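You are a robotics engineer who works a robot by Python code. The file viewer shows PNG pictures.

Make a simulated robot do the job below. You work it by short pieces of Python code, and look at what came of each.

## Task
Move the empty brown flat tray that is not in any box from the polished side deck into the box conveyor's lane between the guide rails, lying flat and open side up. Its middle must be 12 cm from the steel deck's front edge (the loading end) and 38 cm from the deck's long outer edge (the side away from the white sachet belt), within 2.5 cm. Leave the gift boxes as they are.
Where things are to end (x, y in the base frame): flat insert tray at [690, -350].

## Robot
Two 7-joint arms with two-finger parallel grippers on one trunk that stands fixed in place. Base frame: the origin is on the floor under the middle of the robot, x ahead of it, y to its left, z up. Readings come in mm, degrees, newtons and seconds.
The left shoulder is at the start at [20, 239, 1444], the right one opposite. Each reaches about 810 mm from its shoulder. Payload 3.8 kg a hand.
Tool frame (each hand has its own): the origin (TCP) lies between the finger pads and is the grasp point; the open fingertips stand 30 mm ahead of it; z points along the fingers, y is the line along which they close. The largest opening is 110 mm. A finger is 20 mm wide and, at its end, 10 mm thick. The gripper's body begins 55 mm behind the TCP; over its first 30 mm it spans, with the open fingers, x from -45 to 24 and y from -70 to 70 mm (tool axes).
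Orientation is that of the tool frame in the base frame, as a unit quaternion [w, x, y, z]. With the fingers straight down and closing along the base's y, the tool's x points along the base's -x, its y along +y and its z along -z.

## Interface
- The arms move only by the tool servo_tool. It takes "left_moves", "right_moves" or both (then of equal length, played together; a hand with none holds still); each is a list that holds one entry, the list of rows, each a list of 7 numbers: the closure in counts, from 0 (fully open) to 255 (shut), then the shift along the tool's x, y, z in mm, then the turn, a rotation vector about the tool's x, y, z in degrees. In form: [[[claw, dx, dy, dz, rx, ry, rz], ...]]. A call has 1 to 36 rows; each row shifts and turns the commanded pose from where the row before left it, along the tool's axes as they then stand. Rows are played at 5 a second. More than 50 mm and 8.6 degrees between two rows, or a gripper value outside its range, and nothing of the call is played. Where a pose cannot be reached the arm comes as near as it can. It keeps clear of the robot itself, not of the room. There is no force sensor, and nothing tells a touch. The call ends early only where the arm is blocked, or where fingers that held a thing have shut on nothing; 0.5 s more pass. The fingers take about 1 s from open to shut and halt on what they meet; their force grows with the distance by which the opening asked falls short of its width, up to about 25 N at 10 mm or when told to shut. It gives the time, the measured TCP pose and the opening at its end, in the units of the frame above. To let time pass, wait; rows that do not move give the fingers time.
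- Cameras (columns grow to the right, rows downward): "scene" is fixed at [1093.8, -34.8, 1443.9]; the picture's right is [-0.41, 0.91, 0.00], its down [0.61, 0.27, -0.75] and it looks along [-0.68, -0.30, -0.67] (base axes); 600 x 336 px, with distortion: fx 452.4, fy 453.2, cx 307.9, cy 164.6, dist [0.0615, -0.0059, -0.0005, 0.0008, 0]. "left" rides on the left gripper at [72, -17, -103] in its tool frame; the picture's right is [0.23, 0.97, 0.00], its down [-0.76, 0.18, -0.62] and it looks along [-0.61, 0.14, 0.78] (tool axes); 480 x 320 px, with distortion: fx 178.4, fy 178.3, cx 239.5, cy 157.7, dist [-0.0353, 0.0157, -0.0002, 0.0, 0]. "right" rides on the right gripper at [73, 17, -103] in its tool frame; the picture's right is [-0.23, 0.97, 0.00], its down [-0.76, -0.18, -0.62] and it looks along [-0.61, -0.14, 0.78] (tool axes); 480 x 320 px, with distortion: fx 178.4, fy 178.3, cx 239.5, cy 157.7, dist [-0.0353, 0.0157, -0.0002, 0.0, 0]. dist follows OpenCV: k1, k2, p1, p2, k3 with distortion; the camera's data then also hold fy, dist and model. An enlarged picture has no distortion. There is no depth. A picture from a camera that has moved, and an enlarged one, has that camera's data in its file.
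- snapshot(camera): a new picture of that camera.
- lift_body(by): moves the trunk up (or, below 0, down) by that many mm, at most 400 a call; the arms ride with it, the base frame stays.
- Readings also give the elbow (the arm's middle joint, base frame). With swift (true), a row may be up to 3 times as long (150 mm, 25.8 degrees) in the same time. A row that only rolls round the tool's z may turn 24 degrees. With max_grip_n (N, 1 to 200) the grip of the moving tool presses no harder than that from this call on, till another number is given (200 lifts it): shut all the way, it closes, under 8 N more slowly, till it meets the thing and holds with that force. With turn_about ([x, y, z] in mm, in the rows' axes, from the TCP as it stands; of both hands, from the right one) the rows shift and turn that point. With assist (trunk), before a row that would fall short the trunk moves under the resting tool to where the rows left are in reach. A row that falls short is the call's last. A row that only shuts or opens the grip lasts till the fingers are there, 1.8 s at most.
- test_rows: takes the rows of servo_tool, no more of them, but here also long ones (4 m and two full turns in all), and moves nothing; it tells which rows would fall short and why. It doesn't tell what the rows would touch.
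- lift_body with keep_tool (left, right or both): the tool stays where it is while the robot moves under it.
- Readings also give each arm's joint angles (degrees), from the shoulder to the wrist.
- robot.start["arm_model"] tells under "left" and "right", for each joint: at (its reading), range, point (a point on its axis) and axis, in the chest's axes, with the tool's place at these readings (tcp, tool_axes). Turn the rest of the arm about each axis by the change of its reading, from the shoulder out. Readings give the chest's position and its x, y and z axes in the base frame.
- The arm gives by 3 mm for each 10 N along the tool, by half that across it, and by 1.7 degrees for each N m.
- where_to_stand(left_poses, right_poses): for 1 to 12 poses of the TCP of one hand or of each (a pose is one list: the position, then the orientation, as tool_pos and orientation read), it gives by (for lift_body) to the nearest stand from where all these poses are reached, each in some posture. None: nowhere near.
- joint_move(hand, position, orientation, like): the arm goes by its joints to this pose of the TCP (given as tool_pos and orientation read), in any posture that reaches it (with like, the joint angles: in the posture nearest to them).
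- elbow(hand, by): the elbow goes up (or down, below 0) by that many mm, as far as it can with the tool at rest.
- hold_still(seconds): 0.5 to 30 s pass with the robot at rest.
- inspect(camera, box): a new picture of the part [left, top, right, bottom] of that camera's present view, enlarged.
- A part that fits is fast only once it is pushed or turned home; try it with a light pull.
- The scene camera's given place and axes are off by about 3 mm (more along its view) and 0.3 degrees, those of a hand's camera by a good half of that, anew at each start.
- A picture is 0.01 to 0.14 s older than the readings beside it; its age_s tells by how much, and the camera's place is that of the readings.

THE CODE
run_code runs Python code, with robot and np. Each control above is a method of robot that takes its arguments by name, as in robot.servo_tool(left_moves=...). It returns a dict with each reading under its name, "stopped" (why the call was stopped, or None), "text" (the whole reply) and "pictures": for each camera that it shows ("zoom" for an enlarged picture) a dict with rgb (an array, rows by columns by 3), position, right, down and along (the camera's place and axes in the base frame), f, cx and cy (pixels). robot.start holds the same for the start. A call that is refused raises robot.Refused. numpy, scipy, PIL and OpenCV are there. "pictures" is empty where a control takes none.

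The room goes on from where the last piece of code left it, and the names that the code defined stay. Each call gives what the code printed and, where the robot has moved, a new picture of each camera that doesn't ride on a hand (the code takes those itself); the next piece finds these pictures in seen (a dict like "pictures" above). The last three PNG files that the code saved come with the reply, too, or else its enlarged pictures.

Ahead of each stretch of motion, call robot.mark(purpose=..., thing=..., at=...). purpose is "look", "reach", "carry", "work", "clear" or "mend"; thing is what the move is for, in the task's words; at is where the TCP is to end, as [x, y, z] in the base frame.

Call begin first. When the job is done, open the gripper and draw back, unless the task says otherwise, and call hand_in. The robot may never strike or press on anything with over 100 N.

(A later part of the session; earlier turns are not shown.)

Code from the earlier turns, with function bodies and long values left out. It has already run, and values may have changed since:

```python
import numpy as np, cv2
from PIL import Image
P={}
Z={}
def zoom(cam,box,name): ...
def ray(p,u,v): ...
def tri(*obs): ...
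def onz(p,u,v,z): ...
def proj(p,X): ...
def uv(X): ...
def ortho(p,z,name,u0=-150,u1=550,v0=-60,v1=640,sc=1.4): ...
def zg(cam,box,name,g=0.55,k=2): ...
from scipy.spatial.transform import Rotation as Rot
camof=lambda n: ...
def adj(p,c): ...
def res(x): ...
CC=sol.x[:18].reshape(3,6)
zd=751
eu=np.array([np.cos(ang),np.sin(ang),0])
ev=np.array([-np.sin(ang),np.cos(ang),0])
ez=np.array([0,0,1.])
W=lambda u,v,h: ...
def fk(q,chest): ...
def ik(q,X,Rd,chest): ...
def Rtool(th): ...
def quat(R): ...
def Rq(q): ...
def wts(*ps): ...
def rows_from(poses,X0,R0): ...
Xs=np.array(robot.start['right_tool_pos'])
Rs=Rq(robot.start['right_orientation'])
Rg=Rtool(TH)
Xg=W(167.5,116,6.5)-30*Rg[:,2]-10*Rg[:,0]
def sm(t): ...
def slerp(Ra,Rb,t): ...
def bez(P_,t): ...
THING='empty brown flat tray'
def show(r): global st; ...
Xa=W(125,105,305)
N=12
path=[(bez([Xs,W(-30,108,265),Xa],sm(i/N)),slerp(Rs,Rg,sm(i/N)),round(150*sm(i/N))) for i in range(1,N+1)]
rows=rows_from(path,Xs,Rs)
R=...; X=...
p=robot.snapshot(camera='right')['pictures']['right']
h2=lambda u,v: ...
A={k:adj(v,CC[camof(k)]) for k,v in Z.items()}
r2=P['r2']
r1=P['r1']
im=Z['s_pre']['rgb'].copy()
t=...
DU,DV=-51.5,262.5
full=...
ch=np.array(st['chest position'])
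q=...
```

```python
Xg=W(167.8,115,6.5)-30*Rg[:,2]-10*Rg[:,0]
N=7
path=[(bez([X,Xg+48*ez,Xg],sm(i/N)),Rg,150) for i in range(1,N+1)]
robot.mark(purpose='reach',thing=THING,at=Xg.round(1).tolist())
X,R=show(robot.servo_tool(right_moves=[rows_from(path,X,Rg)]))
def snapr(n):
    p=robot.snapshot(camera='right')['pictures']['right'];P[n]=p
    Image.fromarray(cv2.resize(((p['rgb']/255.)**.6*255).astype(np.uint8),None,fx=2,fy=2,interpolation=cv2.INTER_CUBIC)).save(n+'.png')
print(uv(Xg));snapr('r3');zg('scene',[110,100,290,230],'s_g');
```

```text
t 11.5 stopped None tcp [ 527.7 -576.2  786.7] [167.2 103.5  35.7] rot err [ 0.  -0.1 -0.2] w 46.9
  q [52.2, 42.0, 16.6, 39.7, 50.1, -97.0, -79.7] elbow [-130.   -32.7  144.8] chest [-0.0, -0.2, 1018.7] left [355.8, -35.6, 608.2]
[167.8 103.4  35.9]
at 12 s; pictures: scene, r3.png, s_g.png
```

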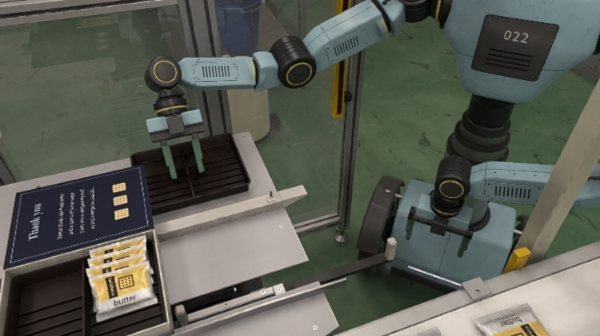

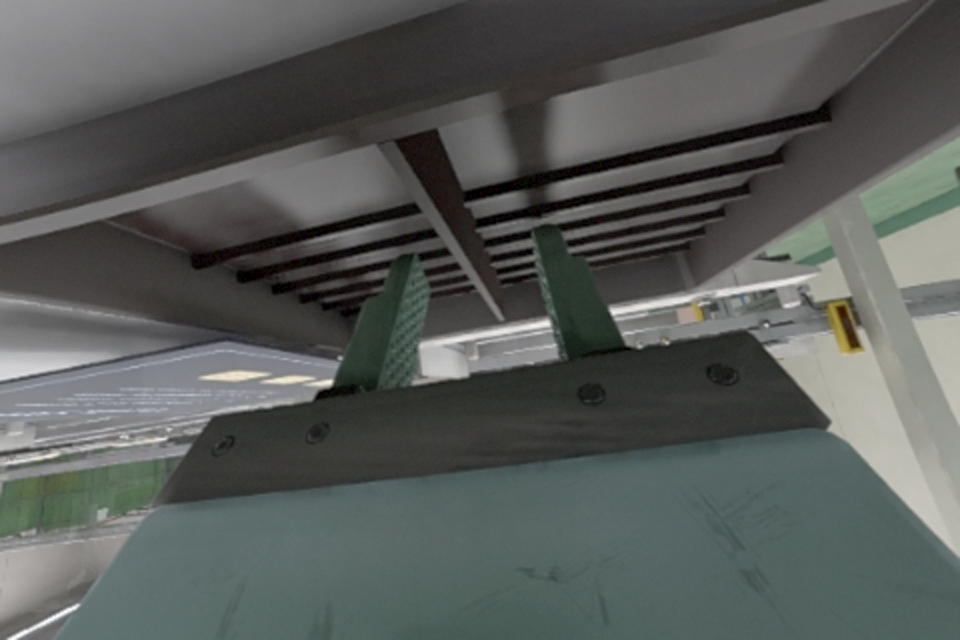

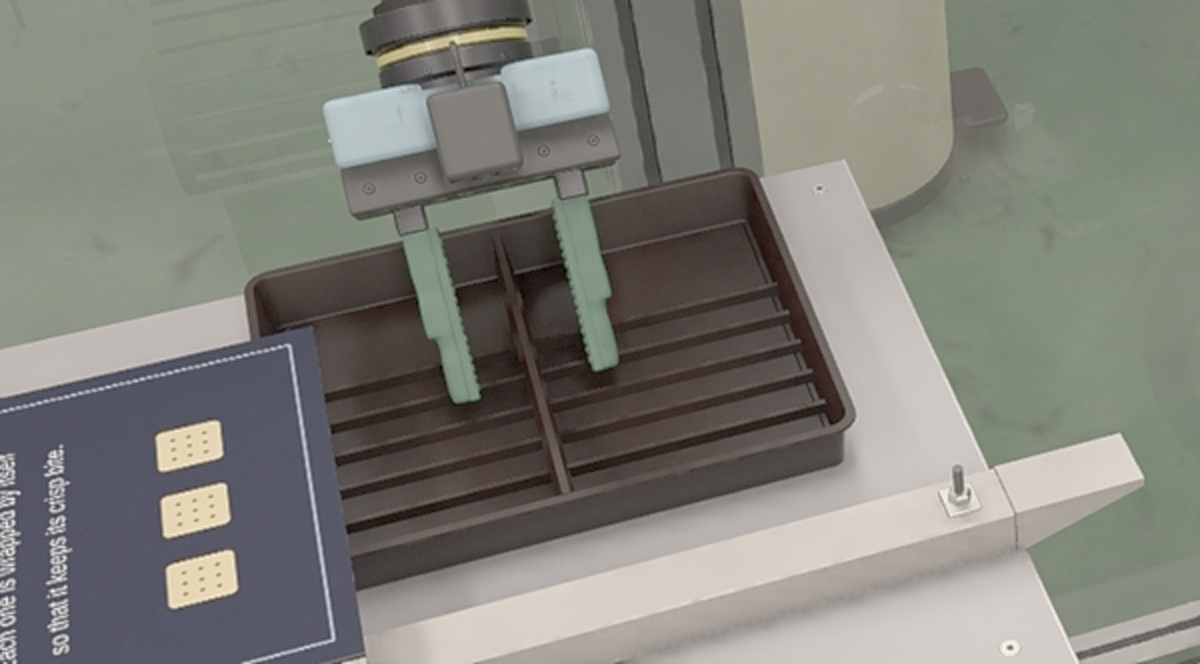

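```python
X,R=show(robot.servo_tool(right_moves=[[[255,0,0,0,0,0,0]]]))
snapr('r4');zg('scene',[110,100,290,230],'s_g2');
```

```text
t 12.5 stopped None tcp [ 527.6 -576.2  786.9] [167.2 103.4  35.9] rot err [ 0.   0.  -0.1] w 5.4
  q [52.3, 42.0, 16.6, 39.7, 50.1, -97.0, -79.6] elbow [-130.   -32.7  144.8] chest [-0.0, -0.2, 1018.7] left [355.8, -35.6, 608.1]
at 13 s; pictures: scene, r4.png, s_g2.png
```

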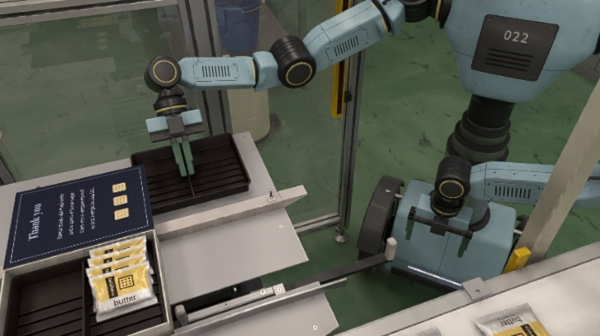

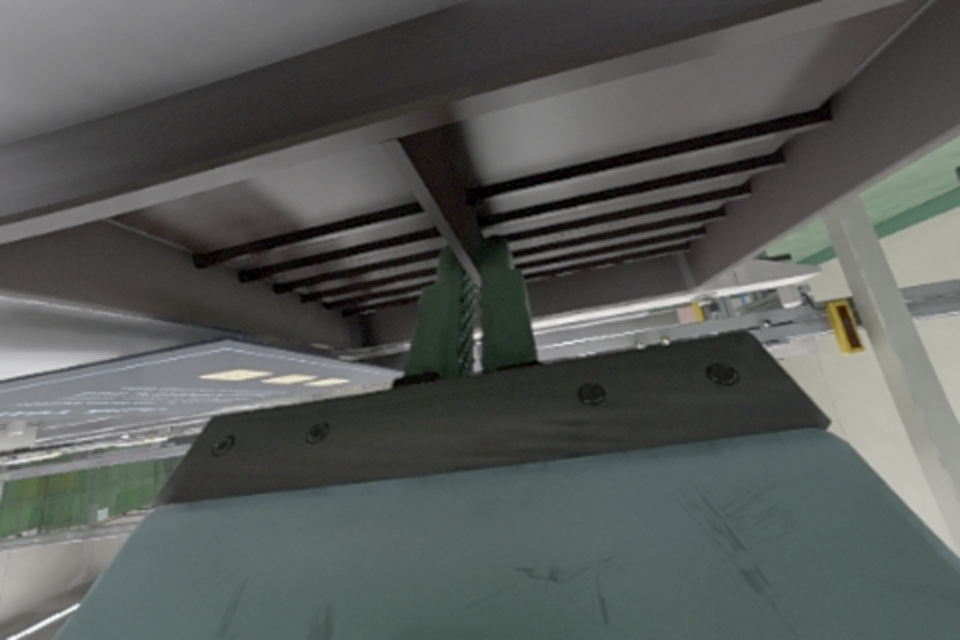

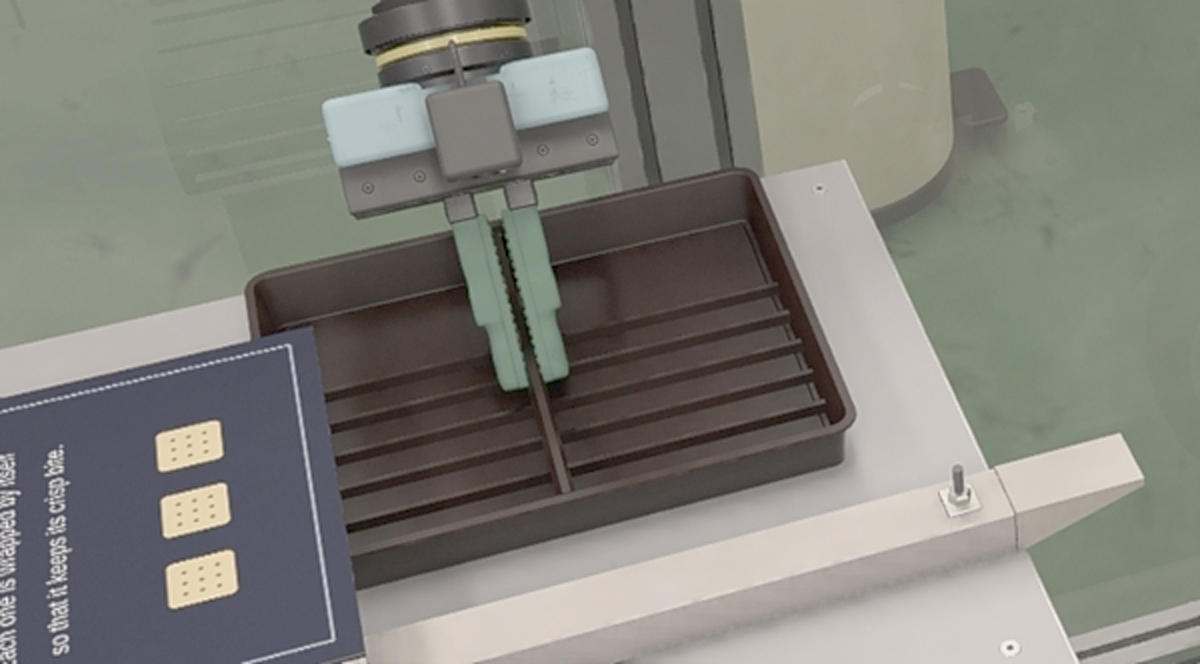

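```python
X0=X.copy()
D=lambda a:X0+a[0]*eu+a[1]*ev+a[2]*ez
way=[(-3,0,1),(-11,0,2),(-22,0,2.5),(-34,0,3),(-44,1,6),(-50,3,15),(-52,8,29),(-52,15,43),(-52,23,53),(-52,28,57)]
rows=rows_from([(D(a),Rg,255) for a in way],X0,Rg)
robot.mark(purpose='carry',thing=THING,at=D((-52,262.5,0)).round(1).tolist())
X,R=show(robot.servo_tool(right_moves=[rows]))
snapr('r5');zg('scene',[90,80,330,250],'s_up');
```

```text
t 14.8 stopped None tcp [ 510.6 -520.6  842. ] [115.8 130.6  91. ] rot err [-0.   0.  -0.2] w 5.4
  q [40.3, 44.2, 12.6, 68.3, 64.4, -102.1, -58.2] elbow [-147.2  -59.4  113.2] chest [0.1, -0.1, 1018.8] left [355.7, -35.6, 608.1]
at 15 s; pictures: scene, r5.png, s_up.png
```

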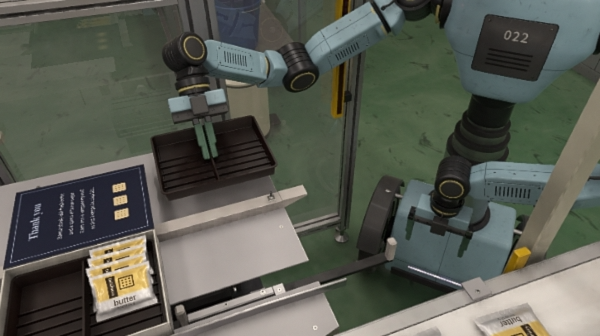

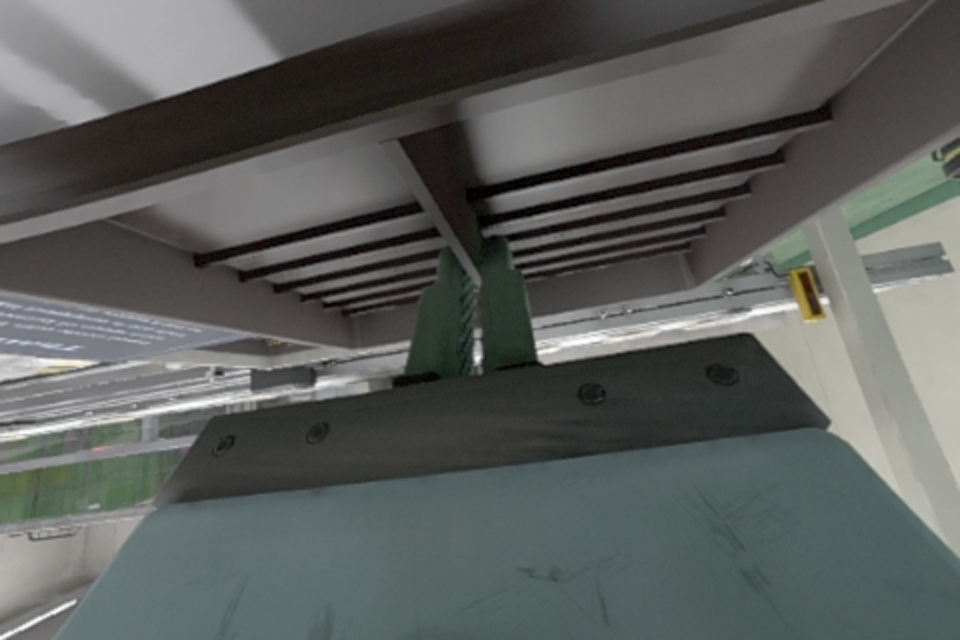

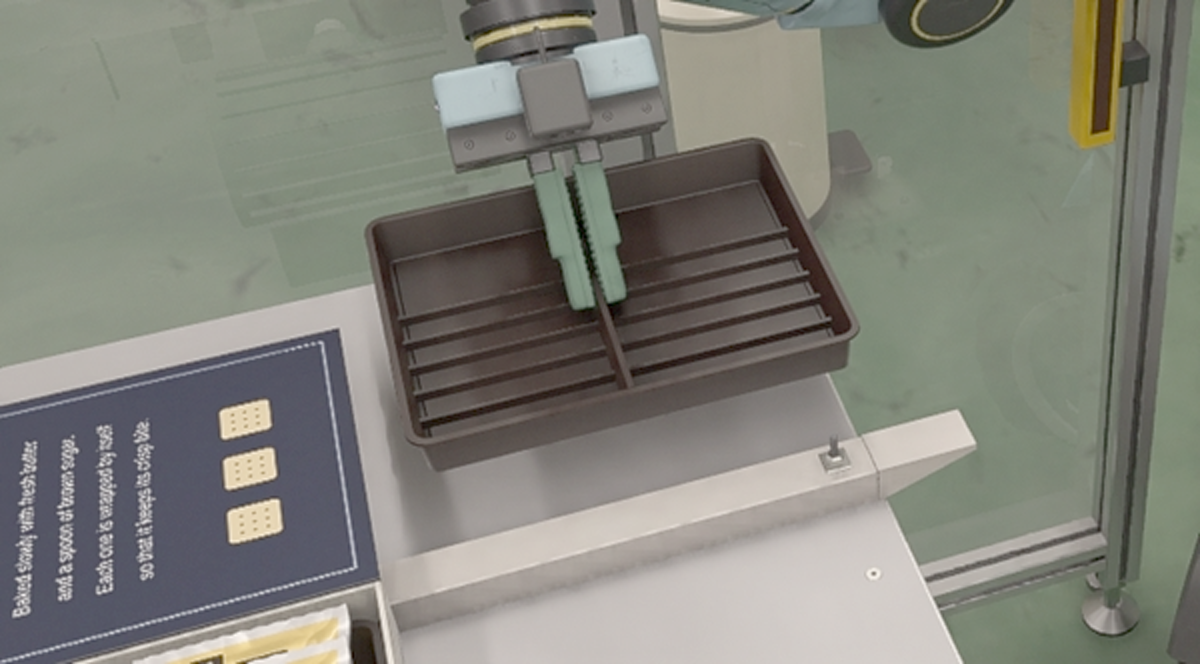

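```python
way=[(-52,36,59),(-52,55,61),(-52,83,62),(-52,118,62),(-52,155,62),(-52,190,62),(-52,219,61),(-52,241,58),(-52,255,51),(-52,261,41),(-52,262.5,32),(-52,262.5,27)]
rows=rows_from([(D(a),Rg,255) for a in way],D((-52,28,57)),Rg)
t=robot.test_rows(right_moves=[rows+rows_from([(D((-52,262.5,-1)),Rg,255)],D(way[-1]),Rg)])['text'];print(t)
if t.startswith('every'):
    X,R=show(robot.servo_tool(right_moves=[rows]))
    snapr('r6');zg('scene',[120,170,340,336],'s_over');zg('scene',[150,270,260,336],'s_over2');
```

```text
every row is in reach
t 17.7 stopped None tcp [ 676.5 -355.3  812.2] [115.7 364.8  61.2] rot err [ 0.1 -0.1 -0.1] w 5.4
  q [65.5, 22.6, -6.8, 36.4, 49.7, -81.2, -58.3] elbow [-143.    97.9  171.4] chest [-0.0, -0.2, 1018.8] left [355.8, -35.6, 608.1]
at 18 s; pictures: scene, r6.png, s_over.png, s_over2.png
```

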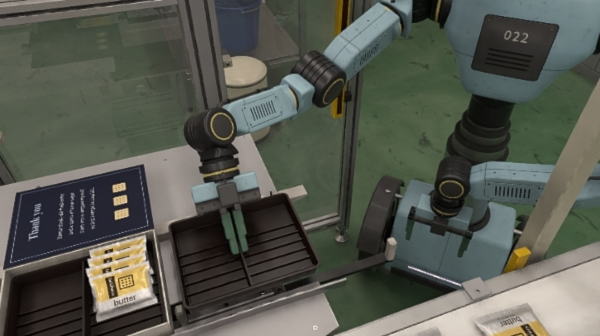

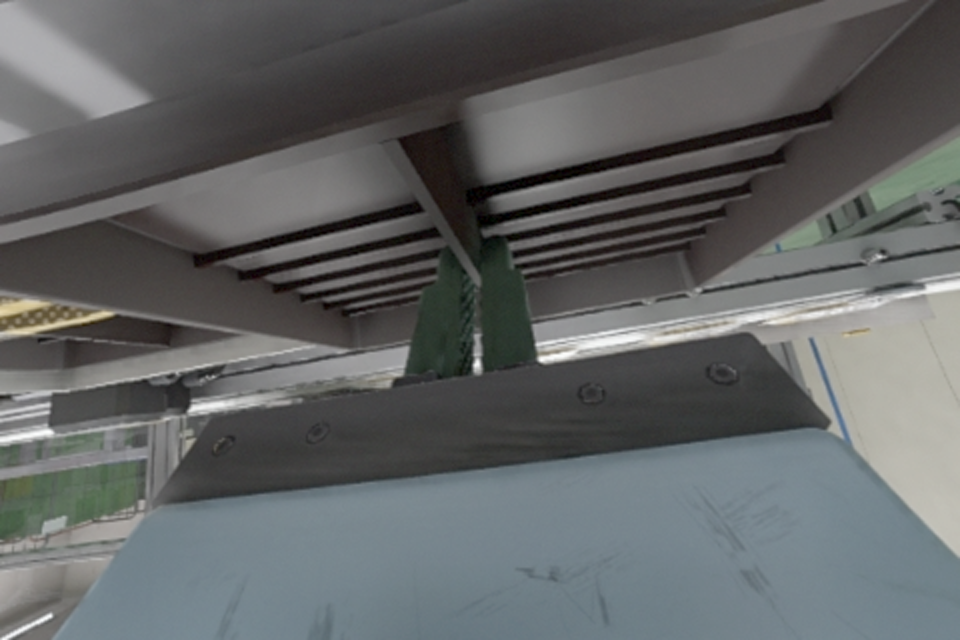

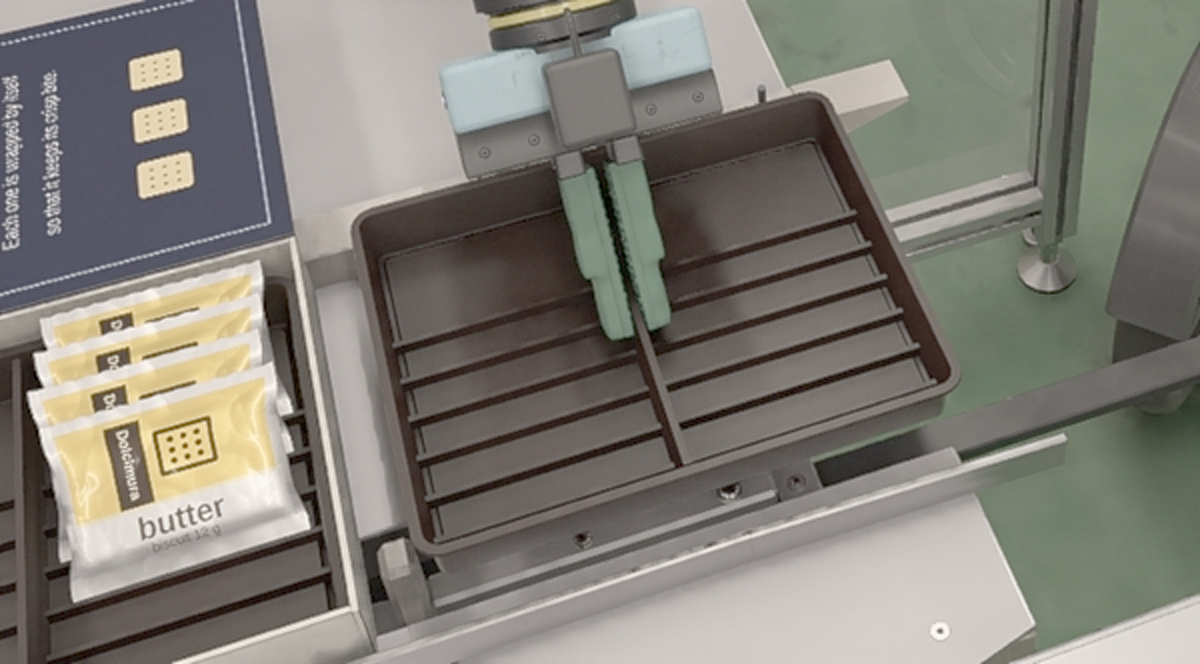

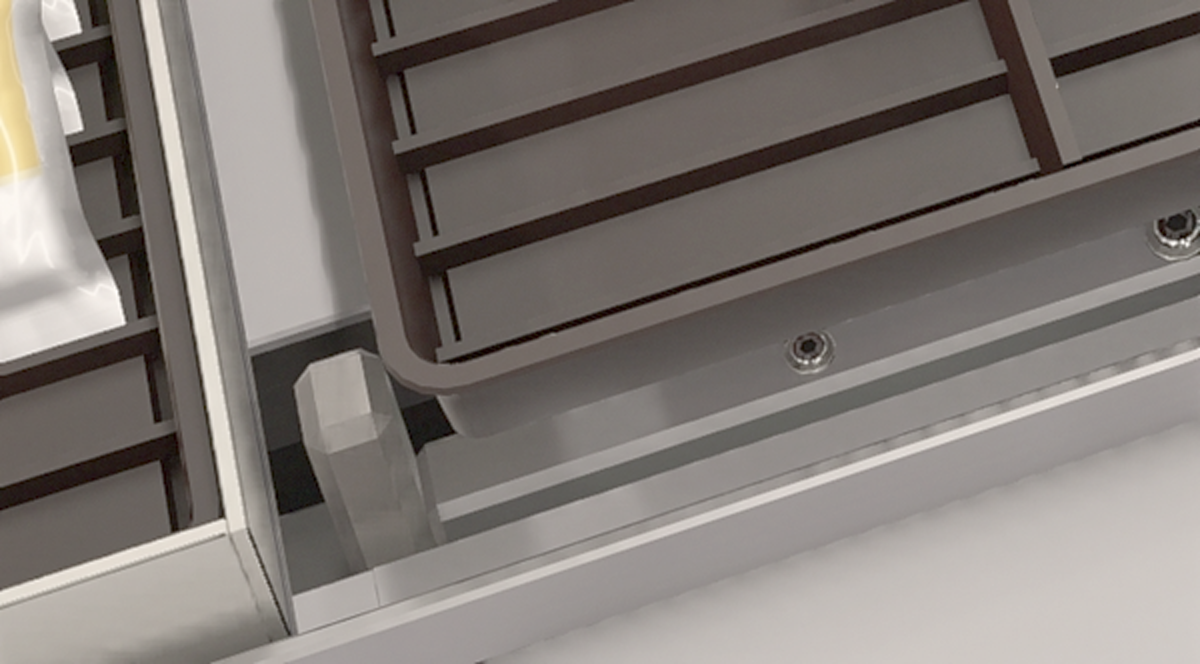

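```python
a=adj(Z['s_over'],CC[0])
e=[uv(onz(a,*p,zd+52.8))[:2] for p in [(352,232),(412,535),(445,555),(948,392),(959,372),(829,103),(800,92),(368,209)]];print(e)
assert max(e[0][0],e[1][0])<228 and max(e[2][1],e[3][1])<476
way2=[(-52,263.5,22),(-52,264.5,13),(-52,265,6),(-52,265,2.5),(-52,265,1)]
X,R=show(robot.servo_tool(right_moves=[rows_from([(D(b),Rg,255) for b in way2],D(way[-1]),Rg)]))
snapr('r7');zg('scene',[120,170,340,336],'s_down');
```

```text
[array([225.8, 293.7]), array([226. , 457.7]), array([215.5, 471. ]), array([  5.5, 470.1]), array([ -2.5, 462.3]), array([ -2.7, 293.4]), array([  8.1, 281.2]), array([216.9, 282.3])]
t 19.0 stopped None tcp [ 678.3 -353.8  786.7] [115.9 367.1  35.7] rot err [ 0.2 -0.   0. ] w 5.4
  q [64.9, 21.8, -6.6, 32.6, 49.8, -77.8, -61.1] elbow [-148.9  100.9  167.3] chest [-0.0, -0.2, 1018.8] left [355.8, -35.6, 608.1]
at 19 s; pictures: scene, r7.png, s_down.png
```

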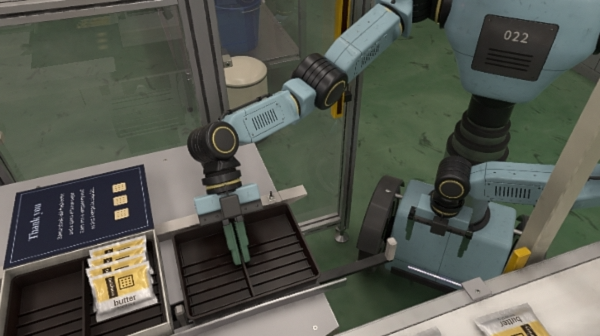

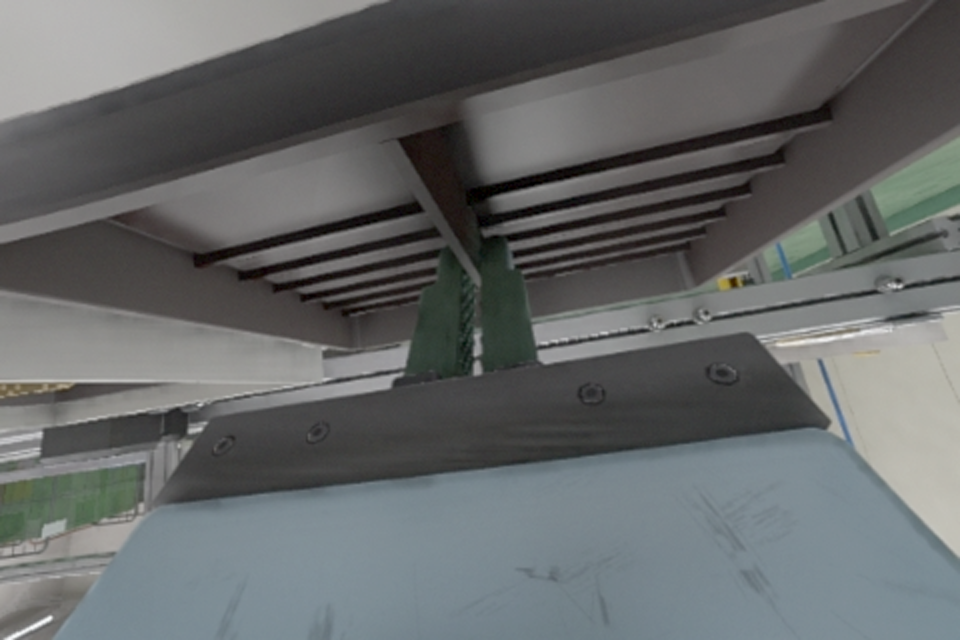

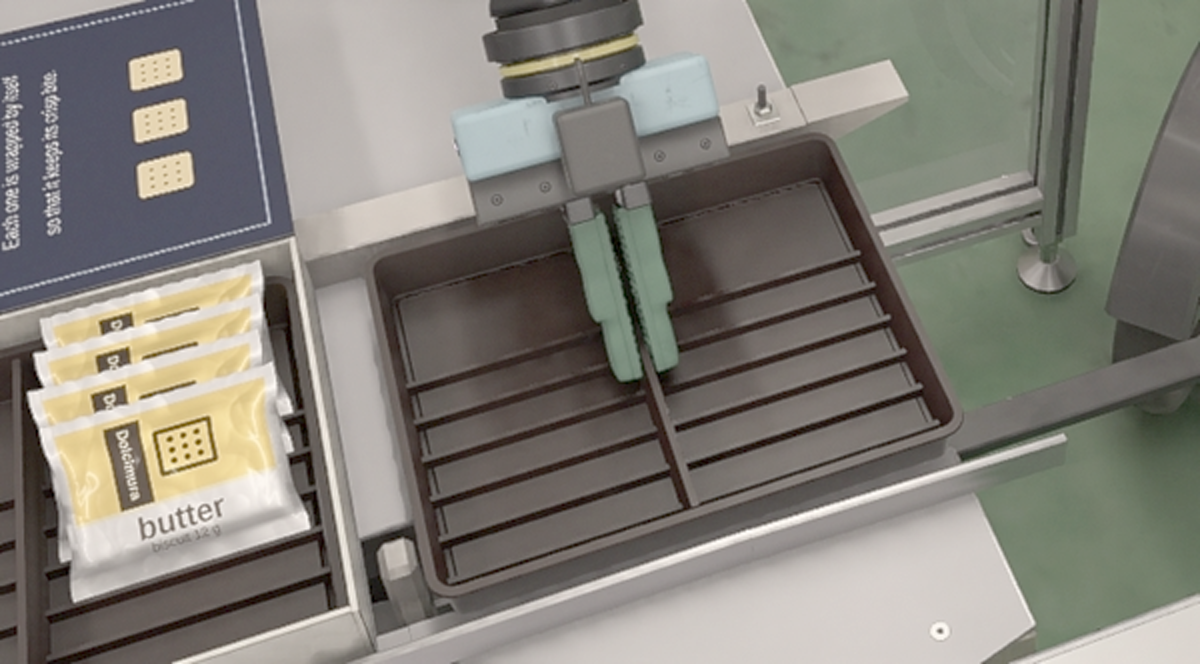

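```python
Xc=D(way2[-1]);Xe=Xc+125*ez-65*ev-5*eu
N=7
path=[(bez([Xc,Xc+55*ez-15*ev,Xe],sm(i/N)),Rg,max(0,170-40*i)) for i in range(1,N+1)]
rows=[[170,0,0,0,0,0,0]]+rows_from(path,Xc,Rg)
t=robot.test_rows(right_moves=[rows])['text'];print(t)
if t.startswith('every'):
    robot.mark(purpose='clear',thing=THING,at=Xe.round(1).tolist())
    X,R=show(robot.servo_tool(right_moves=[rows]))
    snapr('r8');zg('scene',[120,170,340,336],'s_end');zg('scene',[0,140,220,336],'s_box_end',g=1,k=1)
    d=np.abs(cv2.GaussianBlur(Z['s_box_end']['rgb'],(0,0),1).astype(int)-cv2.GaussianBlur(Z['s_box']['rgb'],(0,0),1))[90:330,30:250];print('gift box picture change',d.mean().round(2),d.max())
```

```text
every row is in reach
t 21.2 stopped None tcp [ 627.5 -395.4  910.1] [109.5 301.7 159.1] rot err [-0.2 -0.2  0.1] w 109.9
  q [64.5, 29.9, -3.4, 55.6, 53.1, -97.8, -48.7] elbow [-128.2   60.3  175.6] chest [-0.1, -0.2, 1018.8] left [355.7, -35.6, 608.1]
gift box picture change 0.48 9
at 21 s; pictures: scene, r8.png, s_end.png, s_box_end.png
```

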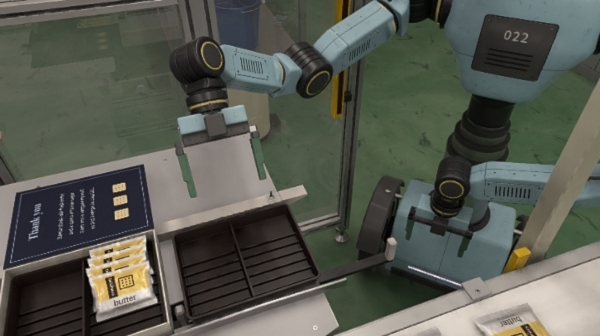

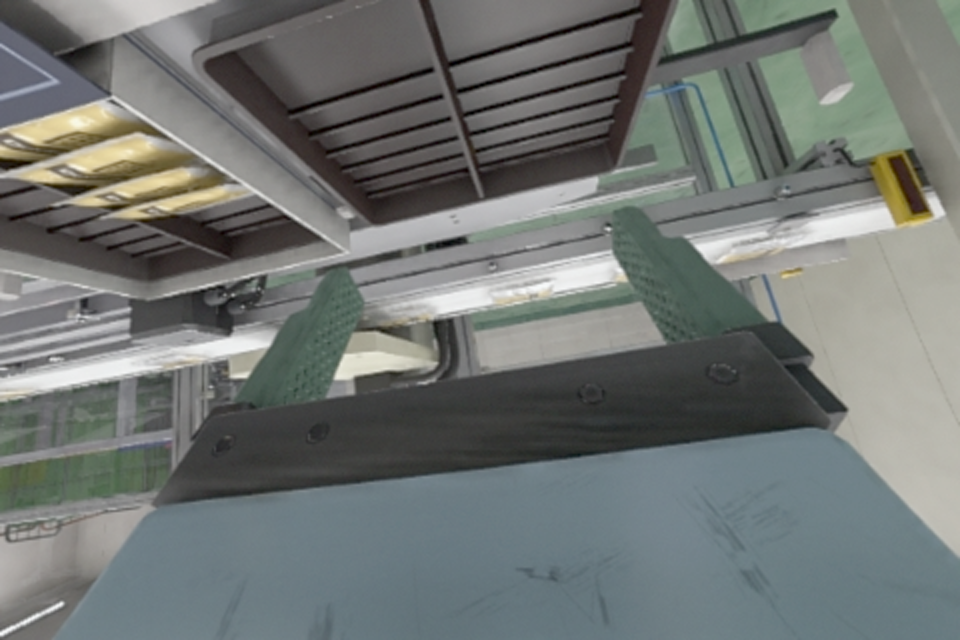

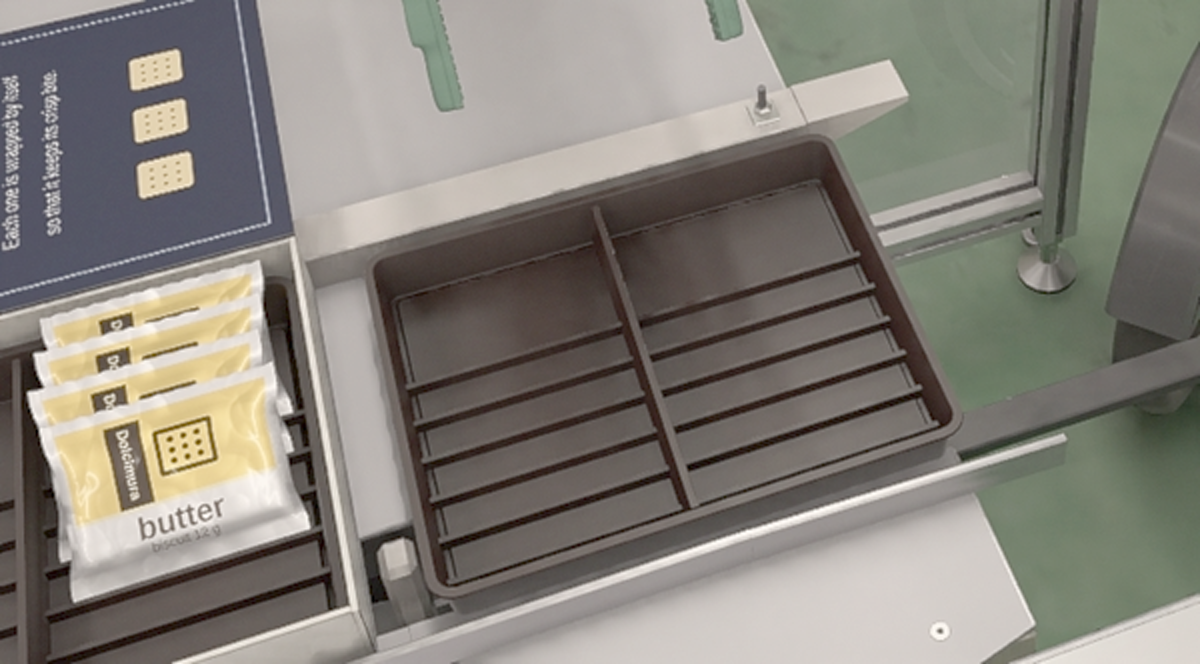

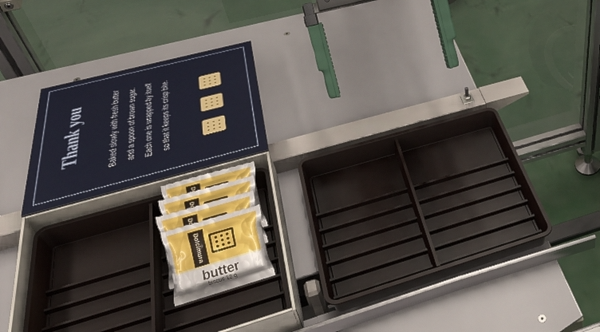

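```python
a=adj(Z['s_end'],CC[0])
c=np.array([onz(a,*p,zd+27.5) for p in [(370,260),(828,137),(958,429),(436,594)]]);m=c.mean(0)
print([uv(k) for k in c],'middle',m,uv(m))
for s_,r__ in [((370,260),(195,55)),((436,594),(372,226)),((958,429),(620,168))]:
    Xp,e=tri((a,*s_),(P['r8'],*h2(*r__)));print(uv(Xp),e)
```

```text
[array([222. , 290.2,  27.5]), array([ -1.9, 291.9,  27.5]), array([  1.5, 472.6,  27.5]), array([223.1, 470.3,  27.5])] middle [ 685.025 -340.5    778.5  ] [111.2 381.2  27.5]
[220.8 289.   24.9] [1.7, 1.7]
[222.8 469.8  26.3] [0.5, 0.5]
[ -2.4 469.8  24.7] [3.1, 3.1]
at 21 s; pictures: none, as the robot has not moved
```

Request:
hand_in()

```text
Handed in.
```

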